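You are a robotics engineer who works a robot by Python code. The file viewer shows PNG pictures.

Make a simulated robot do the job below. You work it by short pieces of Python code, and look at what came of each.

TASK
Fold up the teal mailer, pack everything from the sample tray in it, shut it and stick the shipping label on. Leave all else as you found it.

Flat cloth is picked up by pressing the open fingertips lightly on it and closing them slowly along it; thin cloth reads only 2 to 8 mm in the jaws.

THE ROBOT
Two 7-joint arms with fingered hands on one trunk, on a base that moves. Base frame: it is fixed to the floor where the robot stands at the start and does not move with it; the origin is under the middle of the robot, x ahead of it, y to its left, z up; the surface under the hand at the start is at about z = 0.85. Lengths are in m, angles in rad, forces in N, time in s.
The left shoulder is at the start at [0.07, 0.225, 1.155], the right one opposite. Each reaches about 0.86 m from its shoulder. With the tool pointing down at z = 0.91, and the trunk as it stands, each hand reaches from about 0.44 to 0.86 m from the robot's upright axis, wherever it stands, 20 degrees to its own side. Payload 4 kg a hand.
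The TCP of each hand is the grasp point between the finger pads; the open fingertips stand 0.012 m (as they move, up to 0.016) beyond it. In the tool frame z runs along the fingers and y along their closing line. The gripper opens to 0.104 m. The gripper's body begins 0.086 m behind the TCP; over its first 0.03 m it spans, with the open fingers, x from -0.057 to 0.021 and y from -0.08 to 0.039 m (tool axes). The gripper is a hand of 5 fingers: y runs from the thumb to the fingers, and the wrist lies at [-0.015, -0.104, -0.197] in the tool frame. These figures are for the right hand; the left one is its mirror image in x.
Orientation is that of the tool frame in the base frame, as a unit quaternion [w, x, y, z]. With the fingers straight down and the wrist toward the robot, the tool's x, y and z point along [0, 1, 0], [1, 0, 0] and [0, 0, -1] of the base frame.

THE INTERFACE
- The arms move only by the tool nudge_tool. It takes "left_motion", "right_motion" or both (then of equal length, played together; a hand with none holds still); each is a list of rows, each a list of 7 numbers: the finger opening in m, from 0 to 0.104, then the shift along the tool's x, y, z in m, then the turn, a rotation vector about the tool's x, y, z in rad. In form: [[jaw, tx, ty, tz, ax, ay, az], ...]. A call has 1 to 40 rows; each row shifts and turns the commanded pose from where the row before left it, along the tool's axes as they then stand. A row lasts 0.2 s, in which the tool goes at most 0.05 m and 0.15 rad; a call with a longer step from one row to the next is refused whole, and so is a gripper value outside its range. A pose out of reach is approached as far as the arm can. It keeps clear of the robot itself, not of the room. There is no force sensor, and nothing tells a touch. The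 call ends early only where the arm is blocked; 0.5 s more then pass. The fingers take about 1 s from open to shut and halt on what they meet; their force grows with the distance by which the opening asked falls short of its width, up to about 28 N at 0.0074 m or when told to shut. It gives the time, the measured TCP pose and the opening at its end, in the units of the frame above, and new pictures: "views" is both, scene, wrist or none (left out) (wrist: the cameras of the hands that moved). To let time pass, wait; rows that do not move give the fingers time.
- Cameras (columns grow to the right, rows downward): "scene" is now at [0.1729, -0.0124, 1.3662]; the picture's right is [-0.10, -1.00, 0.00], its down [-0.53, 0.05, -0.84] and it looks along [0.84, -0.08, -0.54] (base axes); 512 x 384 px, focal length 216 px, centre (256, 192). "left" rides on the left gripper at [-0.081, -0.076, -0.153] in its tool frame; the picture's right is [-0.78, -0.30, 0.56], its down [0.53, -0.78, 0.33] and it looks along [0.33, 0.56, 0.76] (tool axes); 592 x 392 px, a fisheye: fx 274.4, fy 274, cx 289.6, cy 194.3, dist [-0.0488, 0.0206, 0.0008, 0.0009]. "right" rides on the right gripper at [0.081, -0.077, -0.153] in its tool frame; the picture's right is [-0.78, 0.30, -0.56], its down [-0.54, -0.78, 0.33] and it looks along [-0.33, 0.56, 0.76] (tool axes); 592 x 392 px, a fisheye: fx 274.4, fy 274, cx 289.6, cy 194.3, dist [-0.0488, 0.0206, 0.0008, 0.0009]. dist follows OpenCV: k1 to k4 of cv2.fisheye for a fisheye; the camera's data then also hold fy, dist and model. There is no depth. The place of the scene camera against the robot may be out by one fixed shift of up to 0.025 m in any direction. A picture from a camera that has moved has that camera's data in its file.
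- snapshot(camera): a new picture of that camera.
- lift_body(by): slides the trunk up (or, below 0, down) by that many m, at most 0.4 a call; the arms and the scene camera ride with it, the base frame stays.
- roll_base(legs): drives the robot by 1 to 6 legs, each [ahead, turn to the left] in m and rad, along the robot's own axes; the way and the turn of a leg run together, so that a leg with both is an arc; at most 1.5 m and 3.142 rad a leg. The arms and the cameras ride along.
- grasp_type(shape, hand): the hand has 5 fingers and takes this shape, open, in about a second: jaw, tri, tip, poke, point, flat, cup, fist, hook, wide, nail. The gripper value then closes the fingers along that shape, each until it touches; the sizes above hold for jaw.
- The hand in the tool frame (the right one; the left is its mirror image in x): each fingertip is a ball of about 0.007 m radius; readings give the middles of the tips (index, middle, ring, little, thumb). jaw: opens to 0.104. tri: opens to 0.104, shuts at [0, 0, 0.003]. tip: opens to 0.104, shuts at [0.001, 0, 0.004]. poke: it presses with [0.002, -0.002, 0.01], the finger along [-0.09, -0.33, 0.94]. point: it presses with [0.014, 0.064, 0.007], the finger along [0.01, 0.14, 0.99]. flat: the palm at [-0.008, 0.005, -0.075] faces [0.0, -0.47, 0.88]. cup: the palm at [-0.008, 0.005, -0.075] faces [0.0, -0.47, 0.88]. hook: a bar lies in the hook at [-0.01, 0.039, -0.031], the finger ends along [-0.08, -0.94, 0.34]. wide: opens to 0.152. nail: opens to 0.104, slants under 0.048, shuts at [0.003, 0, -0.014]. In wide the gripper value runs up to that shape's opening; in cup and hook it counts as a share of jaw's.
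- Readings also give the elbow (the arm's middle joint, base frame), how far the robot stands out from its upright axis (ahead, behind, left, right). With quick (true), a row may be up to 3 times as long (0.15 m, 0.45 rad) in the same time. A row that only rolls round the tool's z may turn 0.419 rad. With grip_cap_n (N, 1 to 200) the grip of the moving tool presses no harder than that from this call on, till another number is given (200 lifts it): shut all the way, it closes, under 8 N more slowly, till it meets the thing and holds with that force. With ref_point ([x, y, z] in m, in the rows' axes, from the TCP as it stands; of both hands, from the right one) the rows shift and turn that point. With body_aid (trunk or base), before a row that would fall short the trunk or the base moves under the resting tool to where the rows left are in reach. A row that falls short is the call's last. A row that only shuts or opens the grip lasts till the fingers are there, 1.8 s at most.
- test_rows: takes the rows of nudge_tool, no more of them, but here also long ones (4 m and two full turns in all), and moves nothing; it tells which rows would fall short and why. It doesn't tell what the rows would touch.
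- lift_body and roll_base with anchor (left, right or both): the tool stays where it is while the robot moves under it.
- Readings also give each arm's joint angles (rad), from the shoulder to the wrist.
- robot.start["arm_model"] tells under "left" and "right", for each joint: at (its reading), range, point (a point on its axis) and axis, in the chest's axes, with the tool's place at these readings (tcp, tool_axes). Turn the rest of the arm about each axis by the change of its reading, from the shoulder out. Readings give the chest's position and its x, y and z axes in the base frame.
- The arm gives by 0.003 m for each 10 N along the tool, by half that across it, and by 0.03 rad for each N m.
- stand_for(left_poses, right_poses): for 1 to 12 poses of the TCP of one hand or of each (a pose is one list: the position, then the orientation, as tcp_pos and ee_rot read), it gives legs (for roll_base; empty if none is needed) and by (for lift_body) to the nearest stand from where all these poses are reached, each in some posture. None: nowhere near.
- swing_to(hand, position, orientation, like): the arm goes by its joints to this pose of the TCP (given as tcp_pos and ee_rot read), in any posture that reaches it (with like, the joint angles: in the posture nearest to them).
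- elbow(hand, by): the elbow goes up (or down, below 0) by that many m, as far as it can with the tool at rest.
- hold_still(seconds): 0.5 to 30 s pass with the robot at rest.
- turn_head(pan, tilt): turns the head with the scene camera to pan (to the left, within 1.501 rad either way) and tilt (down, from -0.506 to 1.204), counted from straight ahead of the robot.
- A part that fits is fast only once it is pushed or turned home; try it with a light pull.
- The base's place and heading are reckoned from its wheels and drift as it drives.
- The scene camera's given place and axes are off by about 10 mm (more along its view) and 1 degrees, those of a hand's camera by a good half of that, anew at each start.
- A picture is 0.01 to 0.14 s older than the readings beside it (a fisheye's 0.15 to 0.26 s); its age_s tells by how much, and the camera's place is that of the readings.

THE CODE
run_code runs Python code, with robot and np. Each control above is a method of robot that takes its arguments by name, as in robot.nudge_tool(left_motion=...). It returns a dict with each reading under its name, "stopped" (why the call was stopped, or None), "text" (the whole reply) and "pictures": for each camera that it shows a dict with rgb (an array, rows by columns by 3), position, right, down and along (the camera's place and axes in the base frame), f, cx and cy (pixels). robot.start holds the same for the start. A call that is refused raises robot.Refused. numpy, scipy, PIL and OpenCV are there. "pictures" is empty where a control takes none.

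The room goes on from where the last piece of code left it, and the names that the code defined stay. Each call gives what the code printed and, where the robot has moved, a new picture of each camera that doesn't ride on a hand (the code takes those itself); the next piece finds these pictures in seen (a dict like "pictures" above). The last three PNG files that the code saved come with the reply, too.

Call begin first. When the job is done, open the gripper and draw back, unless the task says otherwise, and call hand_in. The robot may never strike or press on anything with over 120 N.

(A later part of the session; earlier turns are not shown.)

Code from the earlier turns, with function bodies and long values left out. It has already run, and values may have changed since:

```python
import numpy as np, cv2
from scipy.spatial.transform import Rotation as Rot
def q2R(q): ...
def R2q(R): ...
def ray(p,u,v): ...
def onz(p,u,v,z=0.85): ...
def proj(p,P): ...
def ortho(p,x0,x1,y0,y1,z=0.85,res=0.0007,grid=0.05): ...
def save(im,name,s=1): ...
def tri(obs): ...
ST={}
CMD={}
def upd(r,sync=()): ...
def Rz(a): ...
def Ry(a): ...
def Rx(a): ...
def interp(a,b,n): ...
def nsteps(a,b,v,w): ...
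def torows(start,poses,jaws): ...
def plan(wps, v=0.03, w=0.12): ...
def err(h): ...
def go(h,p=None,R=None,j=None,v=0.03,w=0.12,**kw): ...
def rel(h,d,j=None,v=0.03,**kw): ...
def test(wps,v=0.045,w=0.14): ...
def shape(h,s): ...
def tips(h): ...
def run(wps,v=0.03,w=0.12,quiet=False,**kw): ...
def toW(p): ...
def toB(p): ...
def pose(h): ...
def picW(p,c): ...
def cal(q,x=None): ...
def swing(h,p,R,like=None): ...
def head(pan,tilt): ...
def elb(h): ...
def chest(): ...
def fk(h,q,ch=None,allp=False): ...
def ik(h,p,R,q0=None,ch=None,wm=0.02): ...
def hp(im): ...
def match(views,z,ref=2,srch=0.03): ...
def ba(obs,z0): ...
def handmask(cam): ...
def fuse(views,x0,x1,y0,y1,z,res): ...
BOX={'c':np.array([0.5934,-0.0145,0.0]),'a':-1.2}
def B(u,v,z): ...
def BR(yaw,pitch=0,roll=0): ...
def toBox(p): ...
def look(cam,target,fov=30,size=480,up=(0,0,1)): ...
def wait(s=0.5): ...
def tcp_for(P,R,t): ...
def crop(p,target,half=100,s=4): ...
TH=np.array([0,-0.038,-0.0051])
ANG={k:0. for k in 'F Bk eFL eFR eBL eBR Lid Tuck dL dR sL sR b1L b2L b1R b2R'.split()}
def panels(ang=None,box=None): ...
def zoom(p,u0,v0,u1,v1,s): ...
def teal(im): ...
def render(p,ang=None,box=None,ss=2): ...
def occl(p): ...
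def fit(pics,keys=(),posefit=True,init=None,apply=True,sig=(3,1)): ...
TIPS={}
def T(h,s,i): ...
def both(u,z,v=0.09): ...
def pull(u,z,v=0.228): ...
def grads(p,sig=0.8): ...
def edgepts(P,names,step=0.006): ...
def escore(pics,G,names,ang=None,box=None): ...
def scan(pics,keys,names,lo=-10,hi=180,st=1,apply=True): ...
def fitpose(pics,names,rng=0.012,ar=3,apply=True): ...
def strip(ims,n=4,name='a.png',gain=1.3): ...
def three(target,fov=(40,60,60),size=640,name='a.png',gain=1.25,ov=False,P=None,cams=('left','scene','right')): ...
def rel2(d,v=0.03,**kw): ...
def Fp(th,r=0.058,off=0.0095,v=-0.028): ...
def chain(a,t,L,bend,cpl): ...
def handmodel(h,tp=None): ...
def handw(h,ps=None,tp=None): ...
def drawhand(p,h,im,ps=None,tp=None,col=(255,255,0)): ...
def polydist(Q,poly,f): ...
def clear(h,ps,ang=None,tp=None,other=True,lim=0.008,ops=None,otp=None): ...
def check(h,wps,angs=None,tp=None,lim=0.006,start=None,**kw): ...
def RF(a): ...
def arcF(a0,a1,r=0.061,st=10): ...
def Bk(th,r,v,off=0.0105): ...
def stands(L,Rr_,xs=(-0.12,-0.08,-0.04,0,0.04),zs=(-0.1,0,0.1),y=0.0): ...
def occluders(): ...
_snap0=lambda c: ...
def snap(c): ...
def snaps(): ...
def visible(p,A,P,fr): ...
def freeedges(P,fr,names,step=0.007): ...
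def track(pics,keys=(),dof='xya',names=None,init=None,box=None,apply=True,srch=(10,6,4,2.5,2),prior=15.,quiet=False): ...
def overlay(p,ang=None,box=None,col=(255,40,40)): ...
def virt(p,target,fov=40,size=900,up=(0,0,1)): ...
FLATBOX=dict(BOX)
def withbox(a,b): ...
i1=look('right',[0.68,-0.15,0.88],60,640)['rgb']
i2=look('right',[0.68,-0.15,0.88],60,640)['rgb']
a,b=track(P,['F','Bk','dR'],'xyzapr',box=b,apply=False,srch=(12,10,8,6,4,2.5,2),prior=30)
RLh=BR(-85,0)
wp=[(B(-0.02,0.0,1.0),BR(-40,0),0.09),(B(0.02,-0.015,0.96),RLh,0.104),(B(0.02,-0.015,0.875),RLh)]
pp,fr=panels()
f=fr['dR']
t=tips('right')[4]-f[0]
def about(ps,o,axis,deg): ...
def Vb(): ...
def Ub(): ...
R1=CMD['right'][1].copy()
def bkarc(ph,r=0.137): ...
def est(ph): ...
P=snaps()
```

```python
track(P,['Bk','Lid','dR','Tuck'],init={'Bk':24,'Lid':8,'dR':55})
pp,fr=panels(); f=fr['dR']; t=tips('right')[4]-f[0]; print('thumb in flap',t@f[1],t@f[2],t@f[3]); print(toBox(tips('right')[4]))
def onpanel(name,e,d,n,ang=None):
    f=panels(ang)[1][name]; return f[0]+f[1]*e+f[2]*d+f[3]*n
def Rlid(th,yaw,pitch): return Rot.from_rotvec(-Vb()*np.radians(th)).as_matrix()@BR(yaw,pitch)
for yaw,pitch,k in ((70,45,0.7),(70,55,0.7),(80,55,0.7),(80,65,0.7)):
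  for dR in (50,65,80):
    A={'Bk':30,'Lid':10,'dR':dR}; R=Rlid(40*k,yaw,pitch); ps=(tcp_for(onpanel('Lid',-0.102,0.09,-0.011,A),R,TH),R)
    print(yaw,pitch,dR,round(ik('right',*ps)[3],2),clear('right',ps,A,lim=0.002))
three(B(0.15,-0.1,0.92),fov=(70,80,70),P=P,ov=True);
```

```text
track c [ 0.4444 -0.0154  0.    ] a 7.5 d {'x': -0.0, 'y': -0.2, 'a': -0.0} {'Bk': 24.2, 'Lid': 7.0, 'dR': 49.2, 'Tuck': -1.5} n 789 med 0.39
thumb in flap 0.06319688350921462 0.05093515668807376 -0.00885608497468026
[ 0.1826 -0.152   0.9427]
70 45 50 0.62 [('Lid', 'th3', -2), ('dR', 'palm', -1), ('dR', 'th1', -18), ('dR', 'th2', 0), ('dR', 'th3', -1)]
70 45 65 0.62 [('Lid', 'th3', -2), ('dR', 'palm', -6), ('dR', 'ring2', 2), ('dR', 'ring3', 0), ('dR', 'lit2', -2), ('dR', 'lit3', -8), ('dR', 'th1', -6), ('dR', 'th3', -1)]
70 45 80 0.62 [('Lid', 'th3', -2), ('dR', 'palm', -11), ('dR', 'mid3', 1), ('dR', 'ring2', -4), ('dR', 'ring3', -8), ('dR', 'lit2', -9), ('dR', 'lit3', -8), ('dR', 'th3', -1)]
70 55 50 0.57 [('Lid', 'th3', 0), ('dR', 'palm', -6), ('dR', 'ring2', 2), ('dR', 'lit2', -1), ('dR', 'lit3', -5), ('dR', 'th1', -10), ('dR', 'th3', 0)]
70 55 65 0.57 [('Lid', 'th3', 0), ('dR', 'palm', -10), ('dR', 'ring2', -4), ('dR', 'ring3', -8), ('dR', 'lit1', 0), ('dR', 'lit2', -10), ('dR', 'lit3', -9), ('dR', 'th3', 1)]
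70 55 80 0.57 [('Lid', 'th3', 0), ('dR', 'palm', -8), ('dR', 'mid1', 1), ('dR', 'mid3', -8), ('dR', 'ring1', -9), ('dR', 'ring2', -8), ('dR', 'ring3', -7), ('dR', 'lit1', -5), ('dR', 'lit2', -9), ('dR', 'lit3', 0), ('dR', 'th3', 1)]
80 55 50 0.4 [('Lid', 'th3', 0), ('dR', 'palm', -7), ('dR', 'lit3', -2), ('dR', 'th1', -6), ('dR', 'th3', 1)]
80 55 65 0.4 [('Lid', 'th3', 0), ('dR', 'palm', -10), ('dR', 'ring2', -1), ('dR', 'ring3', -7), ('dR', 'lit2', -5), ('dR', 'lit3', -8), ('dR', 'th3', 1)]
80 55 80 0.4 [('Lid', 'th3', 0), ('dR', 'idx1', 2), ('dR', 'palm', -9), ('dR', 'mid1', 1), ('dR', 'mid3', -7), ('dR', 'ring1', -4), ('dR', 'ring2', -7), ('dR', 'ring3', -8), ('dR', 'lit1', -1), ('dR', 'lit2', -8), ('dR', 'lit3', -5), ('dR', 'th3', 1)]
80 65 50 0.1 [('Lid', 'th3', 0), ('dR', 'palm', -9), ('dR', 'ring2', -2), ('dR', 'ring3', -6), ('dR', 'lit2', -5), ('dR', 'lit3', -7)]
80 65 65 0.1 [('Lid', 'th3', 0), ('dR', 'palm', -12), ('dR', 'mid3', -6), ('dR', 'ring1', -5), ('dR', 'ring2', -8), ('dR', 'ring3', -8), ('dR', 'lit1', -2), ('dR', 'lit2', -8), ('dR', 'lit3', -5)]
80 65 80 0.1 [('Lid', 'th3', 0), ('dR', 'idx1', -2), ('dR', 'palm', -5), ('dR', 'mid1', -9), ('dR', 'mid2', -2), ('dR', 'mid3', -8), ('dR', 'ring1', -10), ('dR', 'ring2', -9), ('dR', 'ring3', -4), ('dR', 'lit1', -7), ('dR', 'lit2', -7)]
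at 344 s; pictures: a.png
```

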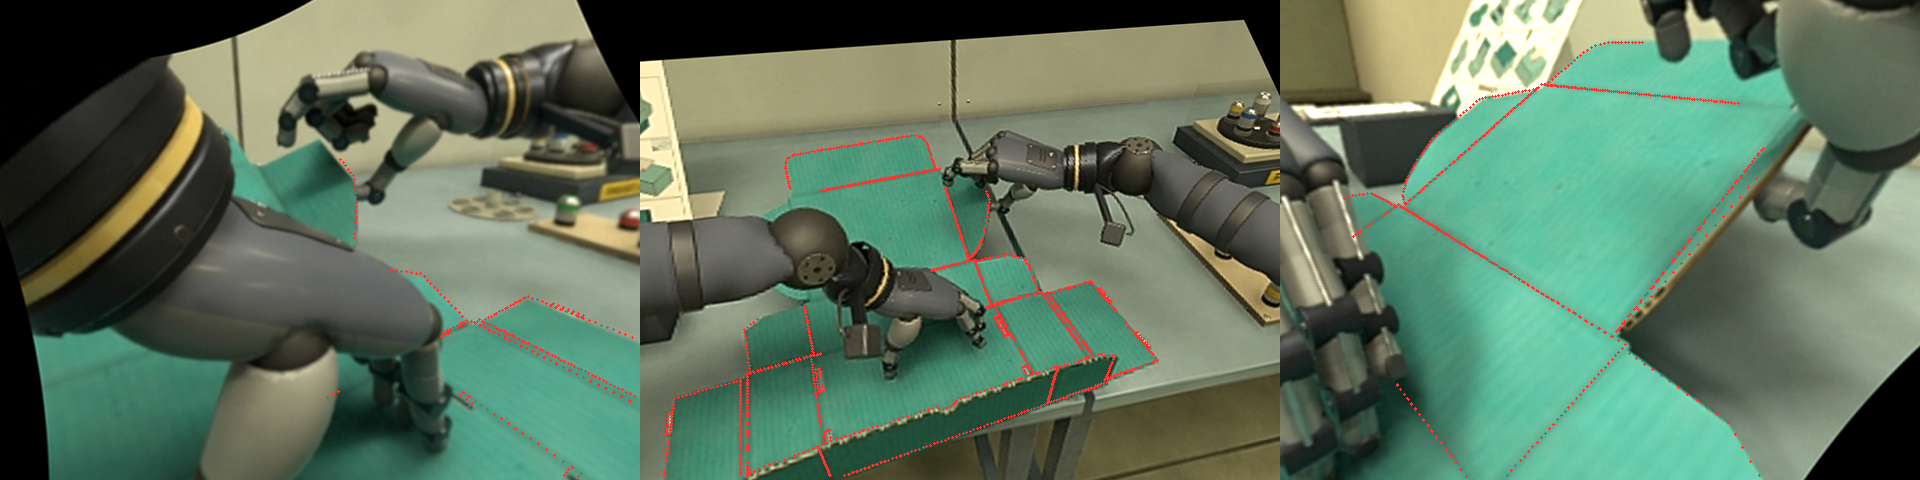

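```python
def dpose(bk,lid,dR,s=0.11,d=0.03,k=0.85,yaw=66,pitch=30):
    A={'Bk':bk,'Lid':lid,'dR':dR}; R=Rlid((bk+lid)*k,yaw,pitch); return (tcp_for(onpanel('dR',s,d,-0.0095,A),R,TH),R),A
seq=[dpose(24,9,45,0.085,0.042),dpose(24,12,40),dpose(35,15,40),dpose(50,17,40),dpose(65,18,40,k=.8),dpose(75,18,40,k=.76)]
check('right',[s[0] for s in seq],[s[1] for s in seq],lim=0.004)
print([round(ik('right',*s[0])[3],2) for s in seq], clear('left',pose('left'),seq[-1][1],other=False,lim=0.0))
```

```text
wp 0 {'dR:th3': -2, 'dR:th2': 4}
 wp 1 {'dR:th2': -4, 'dR:th3': -2, 'dR:th1': -2}
 wp 2 {'dR:th1': -2, 'dR:th2': -4, 'dR:th3': -1}
 wp 3 {'dR:th1': -2, 'dR:th2': -4, 'dR:th3': -1}
 wp 4 {'dR:th1': -1, 'dR:th2': -4, 'dR:th3': -1}
 wp 5 {'dR:th1': 0, 'dR:th2': -5, 'dR:th3': -1}
[np.float64(0.87), np.float64(0.78), np.float64(0.85), np.float64(0.78), np.float64(0.68), np.float64(0.58)] [('base', 'mid3', 0)]
at 344 s; pictures: none, as the robot has not moved
```

```python
seq=[dpose(24,9,49,0.085,0.042),dpose(24,12,49),dpose(35,15,49),dpose(50,17,49)]
check('right',[s[0] for s in seq],[s[1] for s in seq],lim=0.003)
run({'right':[s[0] for s in seq]},v=0.008); wait()
P=snaps(); track(P,['F','Bk','Lid','dR'],init=seq[-1][1],srch=(14,10,6,4,2.5,2),prior=25)
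three(B(0.13,-0.08,0.95),fov=(70,80,80),P=P,ov=True);
```

```text
wp 0 {'dR:th3': -1}
 wp 1 {'dR:th3': -1, 'dR:th1': 0, 'dR:th2': 1}
 wp 2 {'dR:th1': 0, 'dR:th2': 1, 'dR:th3': -1}
 wp 3 {'dR:th1': 0, 'dR:th2': 1, 'dR:th3': -1}
right at [ 0.6056 -0.1018  1.0371] err mm [-0.8 -0.3  1.5] deg [0.  0.3 0. ] open 0.0604
track c [ 0.4434 -0.0165  0.    ] a 7.2 d {'x': -1.0, 'y': -1.1, 'a': -1.0} {'F': 86.8, 'Bk': 49.1, 'Lid': 10.7, 'dR': 60.9} n 554 med 0.42
at 352 s; pictures: scene, a.png
```

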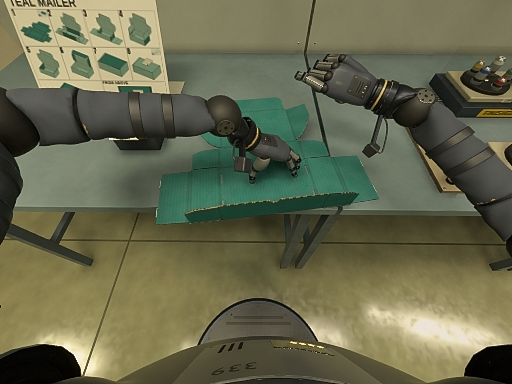

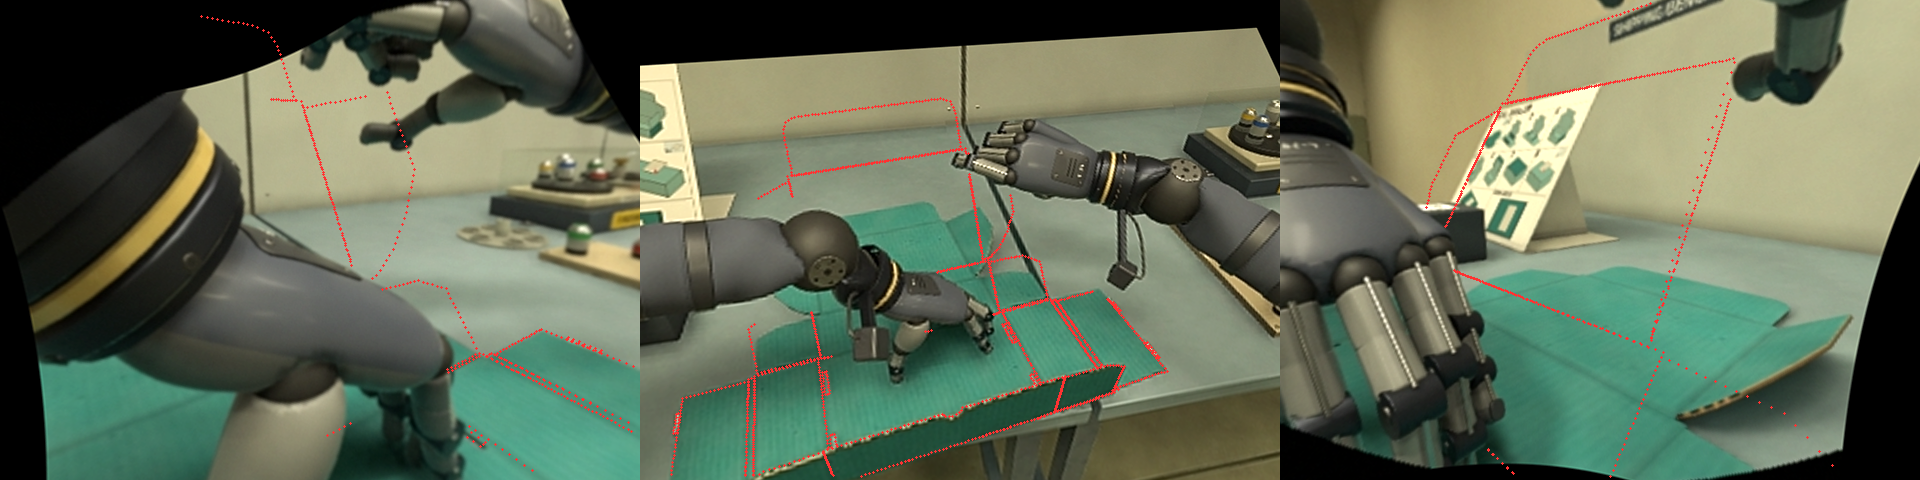

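```python
track(P,['F','Bk','Lid','dR'],init={'Bk':1,'Lid':0,'dR':35},srch=(14,10,6,4,2.5,2),prior=25)
print(panels()[0]['dR'])
TJ0=np.array([[0.006,0.007,0.004],[-0.011,0.007,0.004],[-0.027,0.008,0],[-0.042,0.01,-0.012],[0,-0.008,0.003]])
def jawtips(j,h='right'):
    k=j/0.104; t=TJ0*(1-k)+TIPS['jaw']*k
    if h=='left': t=t*[-1,1,1]
    return t
def gpose(bk,lid,dR=50,s=0.088,d=0.046,k=1.0,yaw=80,pitch=40):
    A={'Bk':bk,'Lid':lid,'dR':dR}; R=Rlid((bk+lid)*k,yaw,pitch); return (tcp_for(onpanel('dR',s,d,-0.001,A),R,[0,0,0.003]),R),A
for g in [gpose(1,0),gpose(25,8),gpose(50,12,k=.9),gpose(75,14,k=.85),gpose(85,14,k=.8)]:
    print(g[1],round(ik('right',*g[0])[3],2),clear('right',g[0],g[1],tp=jawtips(0.002),lim=0.006),clear('left',pose('left'),g[1],other=False,lim=0.002))
```

```text
track c [ 0.4427 -0.0159  0.    ] a 7.5 d {'x': -0.6, 'y': 0.6, 'a': 0.9} {'F': 87.2, 'Bk': 4.2, 'Lid': -3.7, 'dR': 34.9} n 808 med 0.40
[[ 0.6108 -0.1068  0.8574]
 [ 0.6174 -0.1191  0.8666]
 [ 0.632  -0.1313  0.8765]
 [ 0.6545 -0.1424  0.8864]
 [ 0.6808 -0.1505  0.8946]
 [ 0.7383 -0.143   0.8952]
 [ 0.7546 -0.0879  0.8588]]
{'Bk': 1, 'Lid': 0, 'dR': 50} 0.09 [('dR', 'idx3', 0), ('dR', 'mid3', -2), ('dR', 'ring3', -3), ('dR', 'lit3', -2), ('dR', 'th3', -1)] [('base', 'idx3', 0), ('base', 'mid3', 0), ('base', 'th3', 0), ('table', 'mid3', 2)]
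{'Bk': 25, 'Lid': 8, 'dR': 50} 0.55 [('dR', 'idx3', 0), ('dR', 'mid3', -2), ('dR', 'ring3', -3), ('dR', 'lit3', -2), ('dR', 'th3', -1)] [('base', 'idx3', 0), ('base', 'mid3', 0), ('base', 'th3', 0), ('table', 'mid3', 2)]
{'Bk': 50, 'Lid': 12, 'dR': 50} 0.61 [('dR', 'idx3', 1), ('dR', 'mid3', -3), ('dR', 'ring3', -5), ('dR', 'lit3', -3), ('dR', 'th3', -1)] [('base', 'idx3', 0), ('base', 'mid3', 0), ('base', 'th3', 0), ('table', 'mid3', 2)]
{'Bk': 75, 'Lid': 14, 'dR': 50} 0.58 [('dR', 'idx3', 1), ('dR', 'mid3', -4), ('dR', 'ring3', -7), ('dR', 'lit3', -4), ('dR', 'th3', -1)] [('base', 'idx3', 0), ('base', 'mid3', 0), ('base', 'th3', 0), ('table', 'mid3', 2)]
{'Bk': 85, 'Lid': 14, 'dR': 50} 0.57 [('dR', 'idx3', 1), ('dR', 'mid3', -5), ('dR', 'ring3', -8), ('dR', 'lit3', -3), ('dR', 'th3', -1)] [('base', 'idx3', 0), ('base', 'mid3', 0), ('base', 'th3', 0), ('Lid', 'palm', 0), ('Lid', 'wrist', -7), ('Tuck', 'wrist', -4), ('dL', 'wrist', -1), ('table', 'mid3', 2)]
at 352 s; pictures: none, as the robot has not moved
```

```python
go('right',CMD['right'][0]+[0,-0.08,0.0],quiet=True)
shape('right','tip'); go('right',j=0.03,quiet=True); wait(); print(ST['right_fingertips'])
g,A=gpose(2,0,35,s=0.092,d=0.046,yaw=72,pitch=46); A={'Bk':4.2,'Lid':-3.7,'dR':35}
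g=(tcp_for(onpanel('dR',0.092,0.046,0.002,A),g[1],[0,0,0.003]),g[1])
wp=[(g[0]-g[1][:,2]*0.07+[0,0,0.02],g[1]),(g[0]-g[1][:,2]*0.035,g[1]),g]
check('right',wp); t=test({'right':wp}); print(t)
if t.startswith('every'):
    run({'right':wp[:1]}); run({'right':wp[1:]},v=0.01); wait()
    i1=look('right',g[0],60,640)['rgb']; i0=look('scene',g[0],35,640)['rgb']
    go('right',j=0.0,grip_cap_n=20); wait(); print(ST['right_fingertips'])
    strip([i0,i1,look('right',g[0],60,640)['rgb']],3)
```

```text
[[-0.0002, 0.022, 0.0043], [-0.0093, -0.0045, -0.0464], [-0.0249, -0.0067, -0.0556], [-0.0371, -0.0074, -0.062], [0.0, -0.0232, 0.0038]]
 wp 2 {'dR:mid2': 4, 'dR:mid3': 5}
right hand would fall short: row 1, 2, 3 (row 1: the arm is stretched; short by 0.005 m and 0.035 rad; the last pose is in reach with the trunk moved by -0.1 m; with body_aid the robot looks for a place from which the rows are in reach)
right fingertips at the last pose, as now bent (base frame): [[0.715, -0.388, 0.903], [0.705, -0.443, 0.92], [0.717, -0.456, 0.924], [0.727, -0.465, 0.928], [0.706, -0.418, 0.871]]
at 360 s; pictures: scene
```

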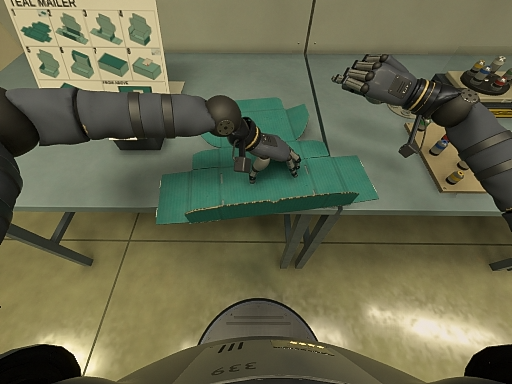

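```python
g,_=gpose(2,0,35,yaw=60,pitch=42)
g=(tcp_for(onpanel('dR',0.085,0.047,0.001,A),g[1],[0,0,0.003]),g[1])
wp=[(g[0]-g[1][:,2]*0.07+[0,0,0.02],g[1]),(g[0]-g[1][:,2]*0.035,g[1]),g]
check('right',wp); t=test({'right':wp}); print(t)
if t.startswith('every'):
    run({'right':wp[:1]}); run({'right':wp[1:]},v=0.01); wait()
    i1=look('right',g[0],60,640)['rgb']; i0=look('scene',g[0],35,640)['rgb']
    go('right',j=0.0,grip_cap_n=20); wait(); print(ST['right_fingertips'])
    strip([i0,i1,look('right',g[0],60,640)['rgb']],3)
```

```text
wp 2 {'dR:th3': 5, 'dR:mid2': 5, 'dR:mid3': 6}
every row is in reach
right fingertips at the last pose, as now bent (base frame): [[0.712, -0.39, 0.902], [0.691, -0.44, 0.922], [0.7, -0.456, 0.927], [0.708, -0.466, 0.931], [0.695, -0.419, 0.872]]
right at [ 0.6761 -0.1791  0.961 ] err mm [-0.2  0.   1.8] deg [-0.   0.3  0.3] open 0.0282
right at [ 0.6951 -0.1337  0.8905] err mm [-0.8  1.9  2.4] deg [-0.   0.2  0.3] open 0.0282
right at [ 0.695  -0.1333  0.8905] err mm [-1.   2.2  2.4] deg [-0.1  0.2  0.2] open 0.0
[[0.0018, 0.0055, 0.0042], [-0.0085, -0.0045, -0.0553], [-0.0243, -0.0073, -0.0625], [-0.0364, -0.007, -0.0676], [-0.0009, -0.0057, 0.0031]]
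at 370 s; pictures: scene, a.png
```

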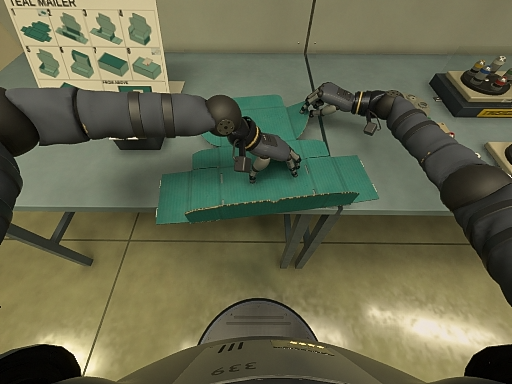

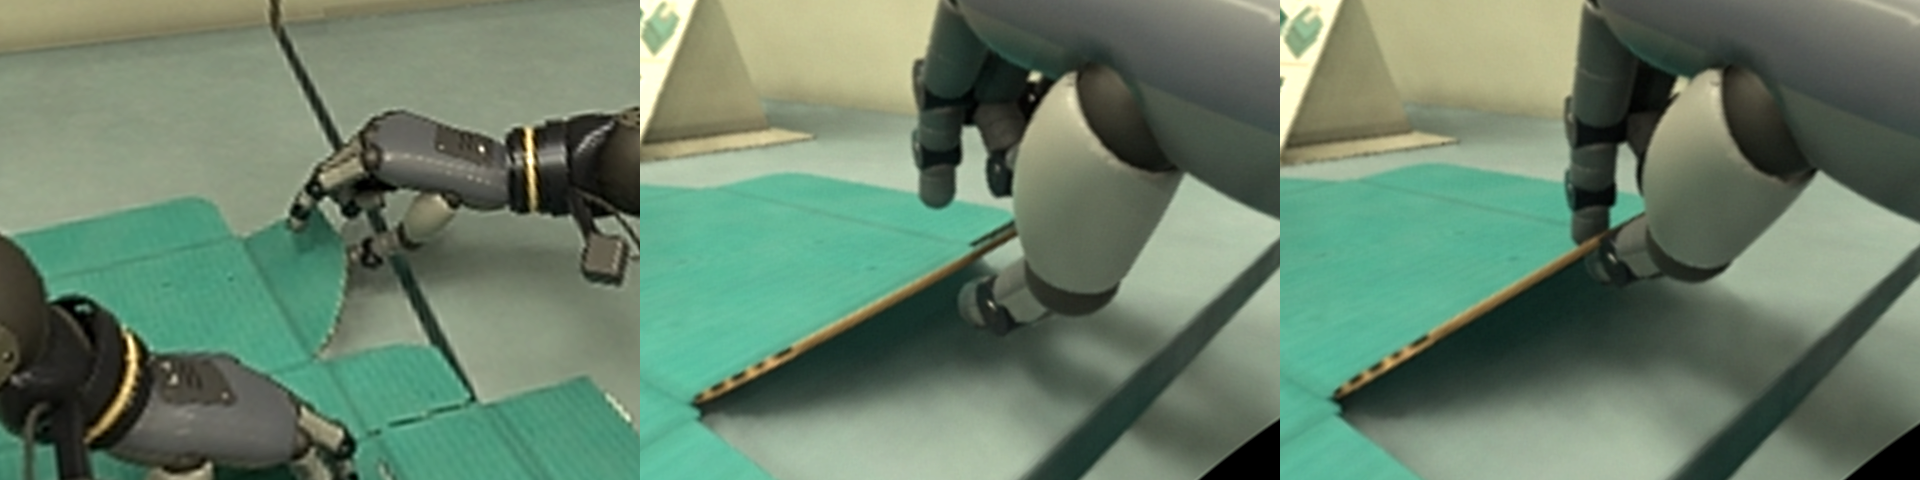

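```python
P=snaps(); track(P,['Bk','Lid','dR'])
f=panels()[1]['dR']; t=CMD['right'][0]+CMD['right'][1]@[0,0,0.003]-f[0]; s0,d0,n0=t@f[1],t@f[2],t@f[3]; print(s0,d0,n0)
def gp(bk,lid,dR,k=0.85): 
    A={'Bk':bk,'Lid':lid,'dR':dR}; R=Rlid((bk+lid-2)*k,60,42); return (tcp_for(onpanel('dR',s0,d0,n0,A),R,[0,0,0.003]),R),A
seq=[gp(12,0,42),gp(24,6,48),gp(35,9,50),gp(45,10,50)]
check('right',[s[0] for s in seq],[s[1] for s in seq],lim=0.002)
run({'right':[s[0] for s in seq]},v=0.008); wait()
P=snaps(); track(P,['F','Bk','Lid','dR'],init=seq[-1][1],srch=(14,10,6,4,2.5,2),prior=25)
three(B(0.13,-0.08,0.95),fov=(70,80,80),P=P,ov=True);
```

```text
track c [ 0.4431 -0.0163  0.    ] a 7.4 d {'x': 0.3, 'y': -0.5, 'a': -0.1} {'Bk': 3.0, 'Lid': -0.1, 'dR': 35.4} n 822 med 0.39
0.08589760703512599 0.045322438310310534 -0.0006096865170339737
 wp 0 {'dR:idx2': -5, 'dR:idx3': -9, 'dR:mid1': -10, 'dR:mid2': -9, 'dR:th3': -4, 'dR:th2': 1}
 wp 1 {'dR:idx3': -3, 'dR:mid1': 0, 'dR:th2': 1, 'dR:th3': -4, 'dR:mid2': 1}
 wp 2 {'dR:idx3': -3, 'dR:mid1': 0, 'dR:mid2': 1, 'dR:th3': -5}
 wp 3 {'dR:idx3': -3, 'dR:mid1': 0, 'dR:mid2': 1, 'dR:th3': -5}
right at [ 0.6101 -0.1385  0.994 ] err mm [ 0.2  0.6 -0.5] deg [0.  0.4 0.1] open 0.0
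track c [ 0.4431 -0.0159  0.    ] a 7.3 d {'x': 0.0, 'y': 0.5, 'a': -0.4} {'F': 86.9, 'Bk': 47.3, 'Lid': 5.3, 'dR': 43.9} n 880 med 0.37
at 380 s; pictures: scene, a.png
```

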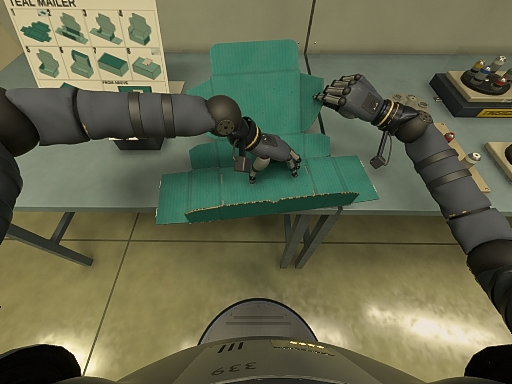

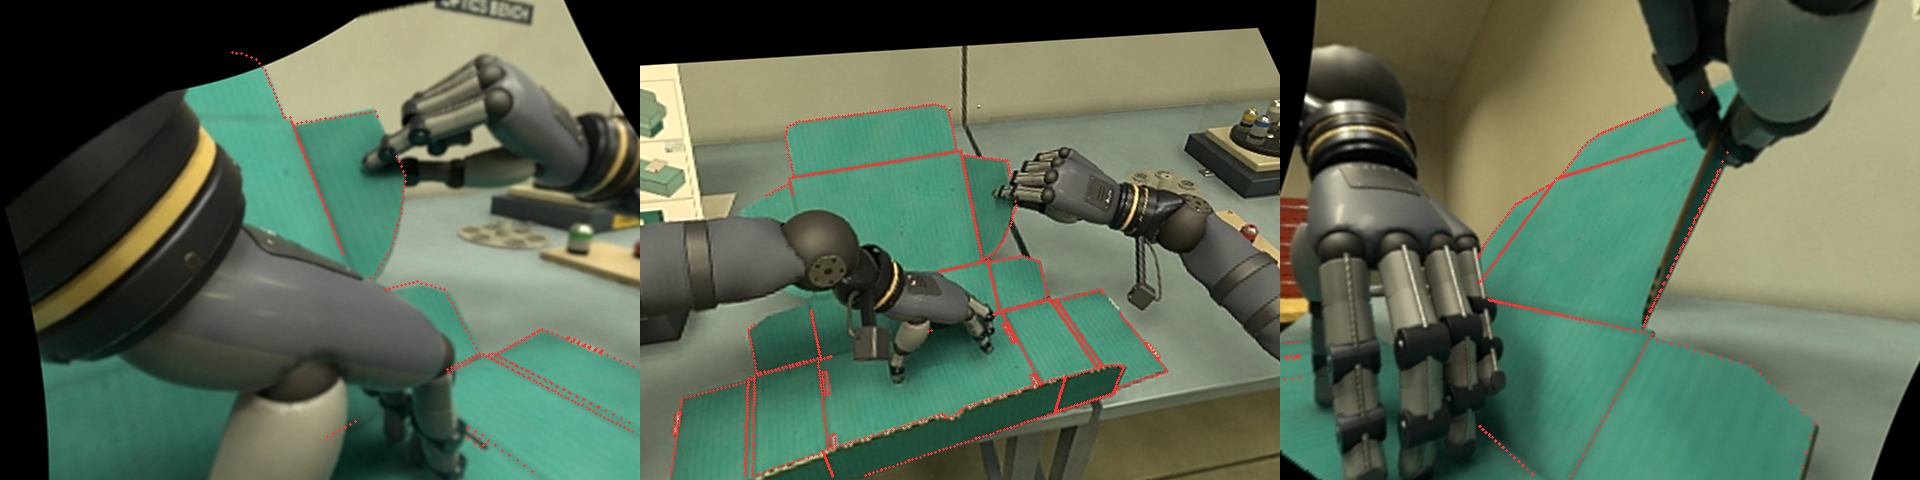

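```python
seq=[gp(58,6,46,.83),gp(70,6,46,.8),gp(83,6,46,.77)]
print(clear('left',pose('left'),seq[-1][1],other=False,lim=0.015))
check('right',[s[0] for s in seq],[s[1] for s in seq],lim=0.002); print(test({'right':[s[0] for s in seq]}))
run({'right':[s[0] for s in seq]},v=0.008); wait()
P=snaps(); track(P,['F','Bk','Lid','dR'],init=seq[-1][1],srch=(14,10,6,4,2.5,2),prior=25)
three(B(0.1,-0.05,0.98),fov=(70,90,90),P=P,ov=True);
```

```text
[('base', 'idx3', 1), ('base', 'mid3', 0), ('base', 'ring3', 5), ('base', 'th3', 0), ('Bk', 'lit1', 8), ('Bk', 'lit2', 6), ('Bk', 'lit3', 4), ('Bk', 'palm', 10), ('Lid', 'lit1', 10), ('Lid', 'lit2', 13), ('Lid', 'palm', 6), ('Lid', 'wrist', 14), ('table', 'idx3', 3), ('table', 'mid3', 2), ('table', 'ring3', 7), ('table', 'th3', 2)]
 wp 0 {'dR:idx2': -2, 'dR:idx3': -9, 'dR:mid1': -8, 'dR:mid2': -7, 'dR:th3': -5, 'dR:th2': 1}
 wp 1 {'dR:idx3': -3, 'dR:mid1': -1, 'dR:mid2': 0, 'dR:th2': 1, 'dR:th3': -5}
 wp 2 {'dR:idx3': -3, 'dR:mid1': -2, 'dR:mid2': -1, 'dR:th2': 0, 'dR:th3': -5}
every row is in reach
right fingertips at the last pose, as now bent (base frame): [[0.522, -0.39, 1.016], [0.478, -0.435, 1.018], [0.478, -0.449, 1.029], [0.478, -0.459, 1.038], [0.527, -0.399, 1.009]]
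right at [ 0.5172 -0.1536  1.0121] err mm [ 1.2 -0.2  1.3] deg [ 0.1 -0.1 -0. ] open 0.0
track c [ 0.4433 -0.0173  0.    ] a 6.1 d {'x': 0.1, 'y': -1.4, 'a': -4.1} {'F': 87.6, 'Bk': 81.7, 'Lid': 3.5, 'dR': 50.8} n 950 med 0.45
at 386 s; pictures: scene, a.png
```

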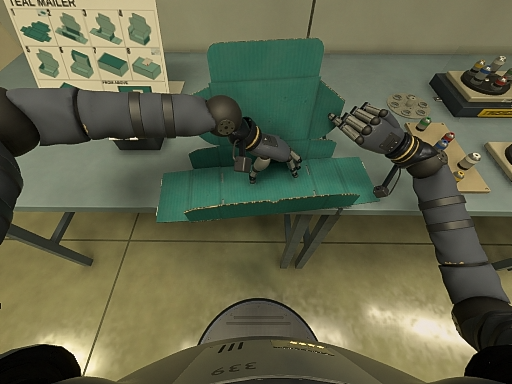

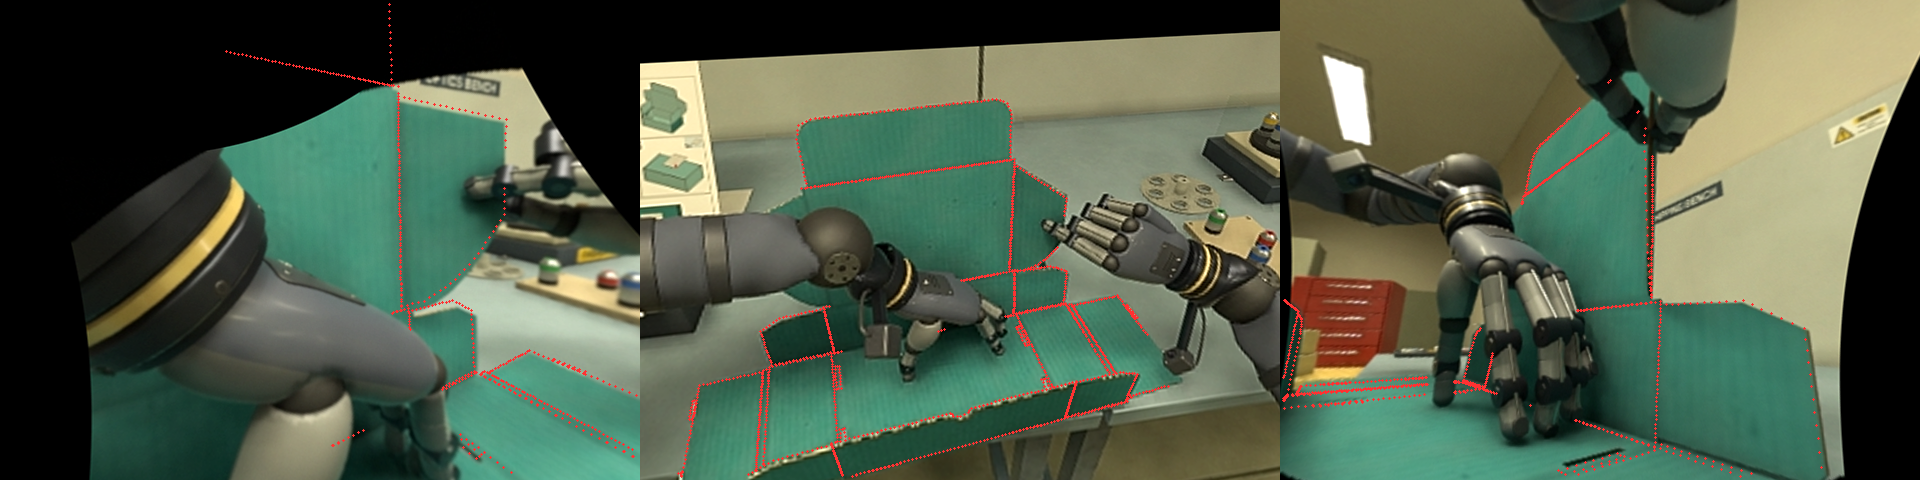

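```python
seq=[gp(70,3,46,.8),gp(55,0,42,.83)]
run({'right':[s[0] for s in seq]},v=0.01)
go('right',j=0.03); go('right',CMD['right'][0]-CMD['right'][1][:,2]*0.07,v=0.015); wait(1)
P=snaps(); track(P,['F','Bk','Lid','dR'],init=seq[-1][1],srch=(14,10,6,4,2.5,2),prior=25)
three(B(0.1,-0.05,0.98),fov=(70,90,90),P=P,ov=True);
```

```text
right at [ 0.6004 -0.1485  1.0016] err mm [-1.2  0.5  1.4] deg [-0.  0.  0.] open 0.0
right at [ 0.6005 -0.1494  1.0015] err mm [-1.1 -0.4  1.3] deg [-0.1 -0.  -0.2] open 0.0311
right at [ 0.5507 -0.1967  1.022 ] err mm [-2.5 -1.7  0.6] deg [-0.1 -0.  -0.2] open 0.0311
track c [ 0.4436 -0.0168  0.    ] a 6.0 d {'x': 0.4, 'y': 0.5, 'a': -0.5} {'F': 86.6, 'Bk': 50.5, 'Lid': 2.3, 'dR': 36.4} n 1049 med 0.39
at 395 s; pictures: scene, a.png
```

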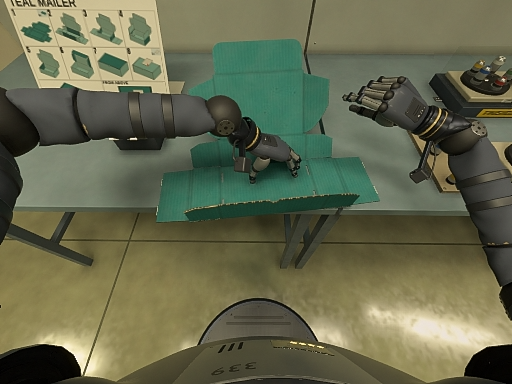

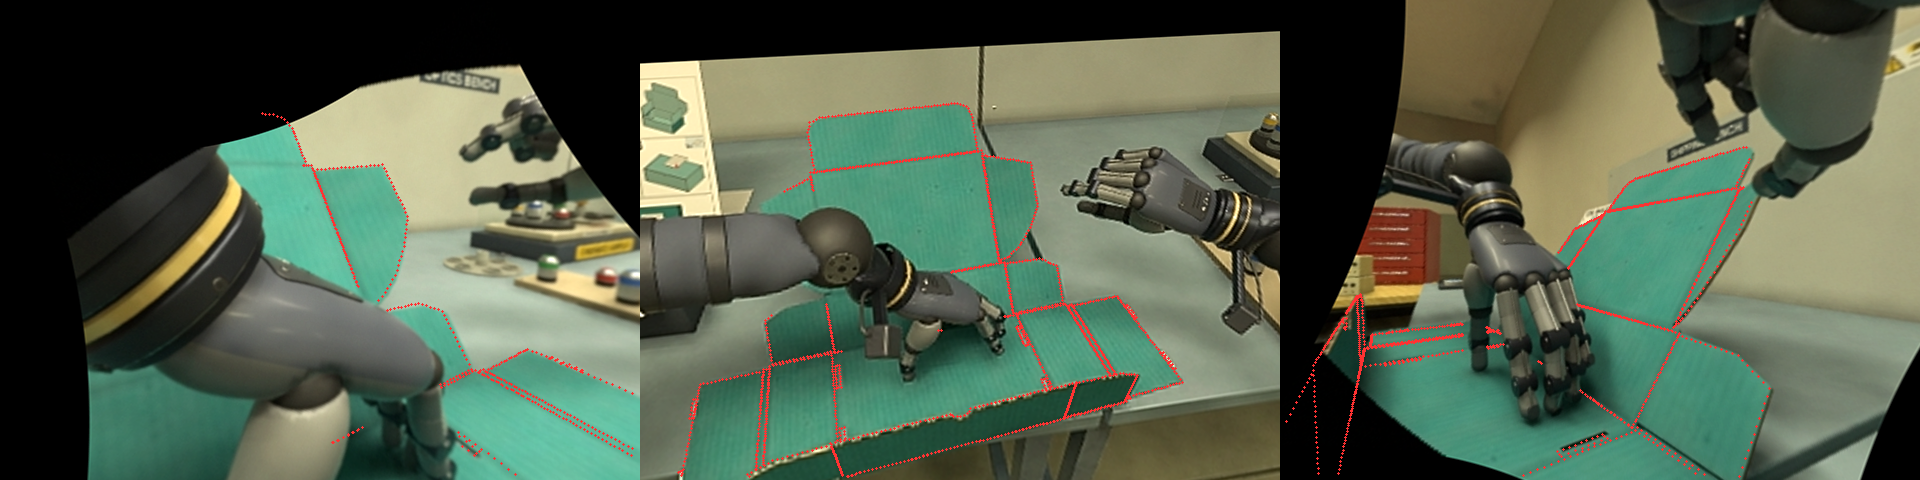

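```python
tpF=np.array([T('left','flat',i) for i in range(5)])
for yaw,pitch,u,v in ((-90,20,-0.02,0.04),(-90,20,-0.025,0.06),(-90,16,-0.022,0.08),(-90,22,-0.018,0.02)):
    R=BR(yaw,pitch); ps=(tcp_for(B(u,v,0.859),R,tpF[1]),R)
    print(yaw,pitch,u,v,round(ik('left',*ps)[3],2),[c for c in clear('left',ps,{'Bk':128,'Lid':10},tp=tpF,other=False,lim=0.008) if c[0]!='table'])
def tk(bk,lid,tuck=2,v=0.03):
    A={'Bk':bk,'Lid':lid,'Tuck':tuck}; th=bk+lid
    R=BR(np.interp(th,[50,120],[15,45]),np.interp(th,[50,90,130],[-8,0,5]))
    E=onpanel('Tuck',v,0.067,-0.002,A)
    if th<90: p=E+Ub()*0.009+[0,0,-0.024]
    else: p=onpanel('Tuck',v,0.043,-0.0095,A)
    return (tcp_for(p,R,TIPS['tip'][0]),R),A
seq=[tk(50,2),tk(70,5),tk(90,6),tk(110,8),tk(128,10)]
for s in seq: print(s[1],s[0][0],clear('right',s[0],s[1],tp=TIPS['tip'],other=False,lim=0.008))
stands([ps],[s[0] for s in seq],xs=(-0.12,-0.08,-0.014),zs=(-0.1,0,0.1))
```

```text
-90 20 -0.02 0.04 0.6 [('base', 'idx1', 6), ('base', 'idx2', 3), ('base', 'idx3', 1), ('base', 'mid1', 5), ('base', 'mid2', 1), ('base', 'mid3', 0), ('base', 'ring1', 8), ('base', 'ring2', 4), ('base', 'ring3', 1), ('base', 'lit1', 7), ('base', 'lit2', 3), ('base', 'lit3', -1), ('base', 'th3', 8), ('F', 'th3', 1), ('sL', 'th1', 8)]
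-90 20 -0.025 0.06 0.59 [('base', 'idx1', 6), ('base', 'idx2', 3), ('base', 'idx3', 1), ('base', 'mid1', 5), ('base', 'mid2', 1), ('base', 'mid3', 0), ('base', 'ring1', 8), ('base', 'ring2', 4), ('base', 'ring3', 1), ('base', 'lit2', 3), ('base', 'lit3', -1), ('base', 'th3', 8), ('F', 'th3', -4), ('eFL', 'th2', 4), ('eFL', 'th3', -3), ('sL', 'idx1', 7), ('sL', 'mid1', 7), ('sL', 'lit1', 7), ('sL', 'lit2', 4), ('sL', 'lit3', 6), ('sL', 'th1', 8)]
-90 16 -0.022 0.08 0.57 [('base', 'idx2', 5), ('base', 'idx3', 2), ('base', 'mid2', 3), ('base', 'mid3', 0), ('base', 'ring2', 6), ('base', 'ring3', 1), ('base', 'lit3', 2), ('F', 'th3', 8), ('eFL', 'th2', 8), ('eFL', 'th3', -1), ('sL', 'idx2', 8), ('sL', 'mid1', 8), ('sL', 'mid2', 8), ('sL', 'lit2', 7), ('sL', 'lit3', 3)]
-90 22 -0.018 0.02 0.62 [('base', 'idx1', 4), ('base', 'idx2', 2), ('base', 'idx3', 1), ('base', 'palm', 5), ('base', 'mid1', 3), ('base', 'mid2', 1), ('base', 'mid3', 0), ('base', 'ring1', 6), ('base', 'ring2', 3), ('base', 'ring3', 0), ('base', 'lit1', 4), ('base', 'lit2', 1), ('base', 'lit3', -2), ('base', 'th1', 5), ('base', 'th2', 8), ('base', 'th3', 6), ('F', 'th3', 3), ('sL', 'palm', 5), ('sL', 'th1', 4)]
{'Bk': 50, 'Lid': 2, 'Tuck': 2} [0.657  0.0199 1.0696] [('Tuck', 'idx2', 2), ('Tuck', 'idx3', 5), ('Tuck', 'mid1', 8)]
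{'Bk': 70, 'Lid': 5, 'Tuck': 2} [0.5605 0.0003 1.1169] [('Tuck', 'idx1', 8), ('Tuck', 'idx2', -1), ('Tuck', 'idx3', 3), ('Tuck', 'mid1', 8)]
{'Bk': 90, 'Lid': 6, 'Tuck': 2} [ 0.4627 -0.0179  1.125 ] [('Tuck', 'idx2', 0), ('Tuck', 'idx3', 0), ('Tuck', 'mid1', 3), ('Tuck', 'mid2', 4), ('Tuck', 'ring1', 3), ('Tuck', 'ring2', 4)]
{'Bk': 110, 'Lid': 8, 'Tuck': 2} [ 0.3721 -0.0348  1.0987] [('Tuck', 'idx2', 7), ('Tuck', 'idx3', 0), ('Tuck', 'mid1', -6), ('Tuck', 'mid2', -5), ('Tuck', 'ring1', 0), ('Tuck', 'ring2', 1)]
{'Bk': 128, 'Lid': 10, 'Tuck': 2} [ 0.2975 -0.0433  1.0461] [('Tuck', 'idx3', 0), ('Tuck', 'mid1', 0), ('Tuck', 'mid2', 1), ('Tuck', 'ring1', 7)]
x -0.12 dz -0.1 l0.88 r XX  r0.43 r0.64 r0.70 r0.37
x -0.08 dz -0.1 l0.71 r XX  r0.58 r0.64 r0.61 r0.26
x -0.01 dz -0.1 l0.46 r0.41 r0.60 r0.63 r0.42 r0.09
x -0.12 dz 0.0 l0.97 r XX  r0.58 r0.76 r0.57 r0.23
x -0.08 dz 0.0 l0.87 r XX  r0.68 r0.75 r0.43 r0.10
x -0.01 dz 0.0 l0.62 r0.52 r0.71 r0.57 r0.22 r XX 
x -0.12 dz 0.1 l0.93 r XX  r0.63 r0.85 r0.48 r0.20
x -0.08 dz 0.1 l0.96 r0.27 r0.72 r0.70 r0.34 r0.07
x -0.01 dz 0.1 l0.88 r0.55 r0.78 r0.45 r0.12 r XX
at 395 s; pictures: none, as the robot has not moved
```

```python
RLf=BR(-90,16); hold=lambda z:(tcp_for(B(-0.011,0.055,z),RLf,tpF[1]),RLf)
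print([c for c in clear('left',hold(0.859),{'Bk':130,'Lid':12},tp=tpF,other=False,lim=0.008) if c[0] not in('table','base')])
wp=[(CMD['left'][0]+[0,0,0.03],None),(B(0.0,0.10,0.98),BR(-90,10))]
check('left',wp); run({'left':wp},v=0.02,quiet=True)
shape('left','flat')
wp=[hold(0.94),hold(0.868)]; check('left',wp); run({'left':wp},v=0.02,quiet=True)
go('left',*hold(0.849),v=0.005); print(tips('left')[:,2])
def tk(bk,lid,tuck=2,v=0.02):
    A={'Bk':bk,'Lid':lid,'Tuck':tuck}; th=bk+lid
    R=BR(np.interp(th,[50,90,130],[5,10,35]),np.interp(th,[50,90,130],[-8,0,5]))
    E=onpanel('Tuck',v,0.067,-0.002,A)
    if th<88: p=E+Ub()*0.009+[0,0,-0.026]
    else: p=onpanel('Tuck',v,0.041,-0.0095,A)
    return (tcp_for(p,R,TIPS['jaw'][0]),R),A
go('right',[0.50,-0.25,1.15],BR(30,10),quiet=True); shape('right','jaw')
g=tk(50.5,2.3)[0]
wp=[(g[0]+[0.0,-0.1,0.08],g[1]),(g[0]+[0.014,0,0.06],g[1]),(g[0]+[0.012,0,0],g[1])]
check('right',wp); t=test({'right':wp}); print(t)
if t.startswith('every'): run({'right':wp},v=0.02)
P=snaps(); track(P,['F','Bk','Lid','dR'])
three(B(0.1,-0.0,0.98),fov=(70,90,90),P=P,ov=True);
```

```text
[('eBL', 'palm', 1)]
 wp 0 {'base:idx3': -1, 'base:mid3': -1, 'base:ring3': 3, 'base:th3': 1, 'table:idx3': 1, 'table:mid3': 1, 'table:ring3': 5, 'table:th3': 3}
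 wp 1 {'F:th3': 1, 'eFL:th3': 2, 'base:idx3': 5, 'base:mid3': 5, 'base:ring3': 5}
left at [0.4068 0.1323 0.8053] err mm [-0.1  0.4  4.4] deg [-1.1 -0.2  0.2] open 0.0
[0.859  0.8597 0.8585 0.8584 0.8664]
 wp 2 {'Tuck:mid3': 5, 'Tuck:ring3': 6, 'Tuck:lit3': 5}
every row is in reach
right fingertips at the last pose, as now bent (base frame): [[0.747, -0.246, 1.059], [0.748, -0.263, 1.059], [0.748, -0.28, 1.062], [0.748, -0.295, 1.08], [0.633, -0.257, 1.077]]
right at [0.6623 0.0129 1.0691] err mm [-1.2 -0.7  0.2] deg [ 0.  -0.1 -0. ] open 0.1038
track c [ 0.4414 -0.0172  0.    ] a 6.4 d {'x': -2.3, 'y': -0.5, 'a': 1.4} {'F': 85.2, 'Bk': 52.1, 'Lid': 0.0, 'dR': 34.4} n 1136 med 0.41
at 413 s; pictures: scene, a.png
```

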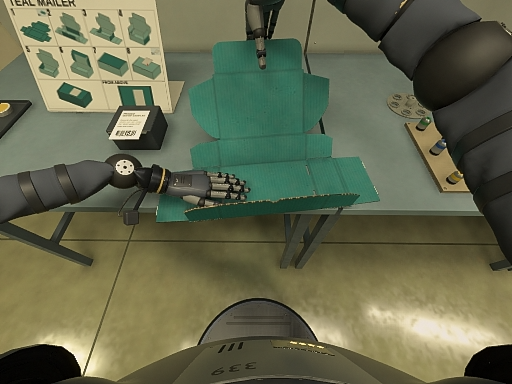

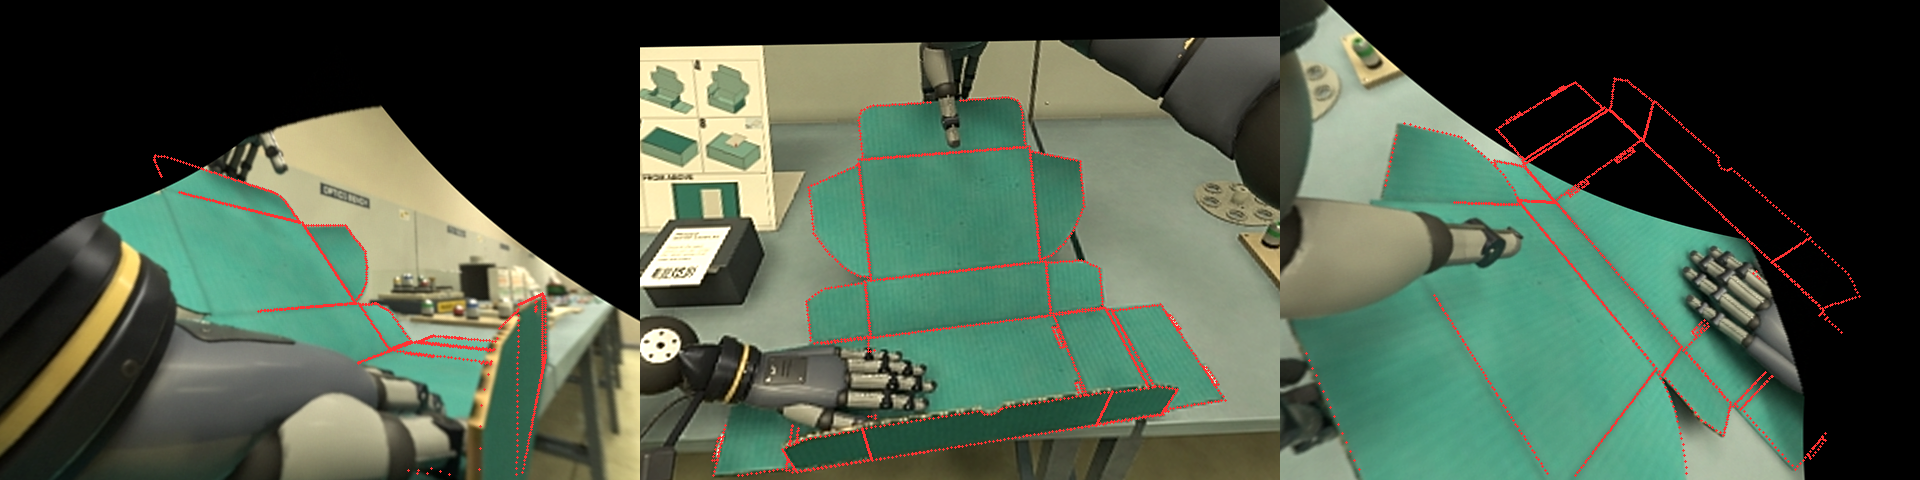

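```python
seq=[tk(52,1,v=0.04),tk(60,2,v=0.04),tk(70,4,v=0.04),tk(78,5,v=0.04)]
run({'right':[s[0] for s in seq]},v=0.015); wait()
P=snaps(); track(P,['F','Bk','Lid','Tuck'],init=seq[-1][1],srch=(14,10,6,4,2.5,2),prior=25)
r=upd(robot.roll_base(legs=[[-0.13,0]],anchor='both')); print(r['stopped'],chest()[0],err('left'),err('right'))
P=snaps(); track(P,['F','Bk','Lid','Tuck'],srch=(14,10,6,4,2.5,2),prior=25)
print(tips('left')[:,2])
three(B(0.05,-0.0,0.98),fov=(70,90,90),P=P,ov=True);
```

```text
right at [0.5101 0.0156 1.1229] err mm [-0.1  0.3  2. ] deg [ 0.1  0.2 -0.1] open 0.1041
track c [ 0.4417 -0.0176  0.    ] a 6.4 d {'x': 0.3, 'y': -0.4, 'a': 0.0} {'F': 85.4, 'Bk': 81.7, 'Lid': 4.0, 'Tuck': 1.8} n 1250 med 0.43
None [-0.1457  0.0022  1.1577] (array([-0.0001, -0.0027,  0.0051]), array([-1.5864, -0.2483,  0.0597])) (array([-0.0026, -0.0027,  0.0014]), array([ 0.0325,  0.2347, -0.0687]))
track c [ 0.4412 -0.0175  0.    ] a 6.3 d {'x': -0.5, 'y': 0.1, 'a': -0.4} {'F': 85.0, 'Bk': 81.9, 'Lid': 3.5, 'Tuck': 2.1} n 1233 med 0.38
[0.8596 0.8569 0.8582 0.8629 0.8674]
at 420 s; pictures: scene, a.png
```

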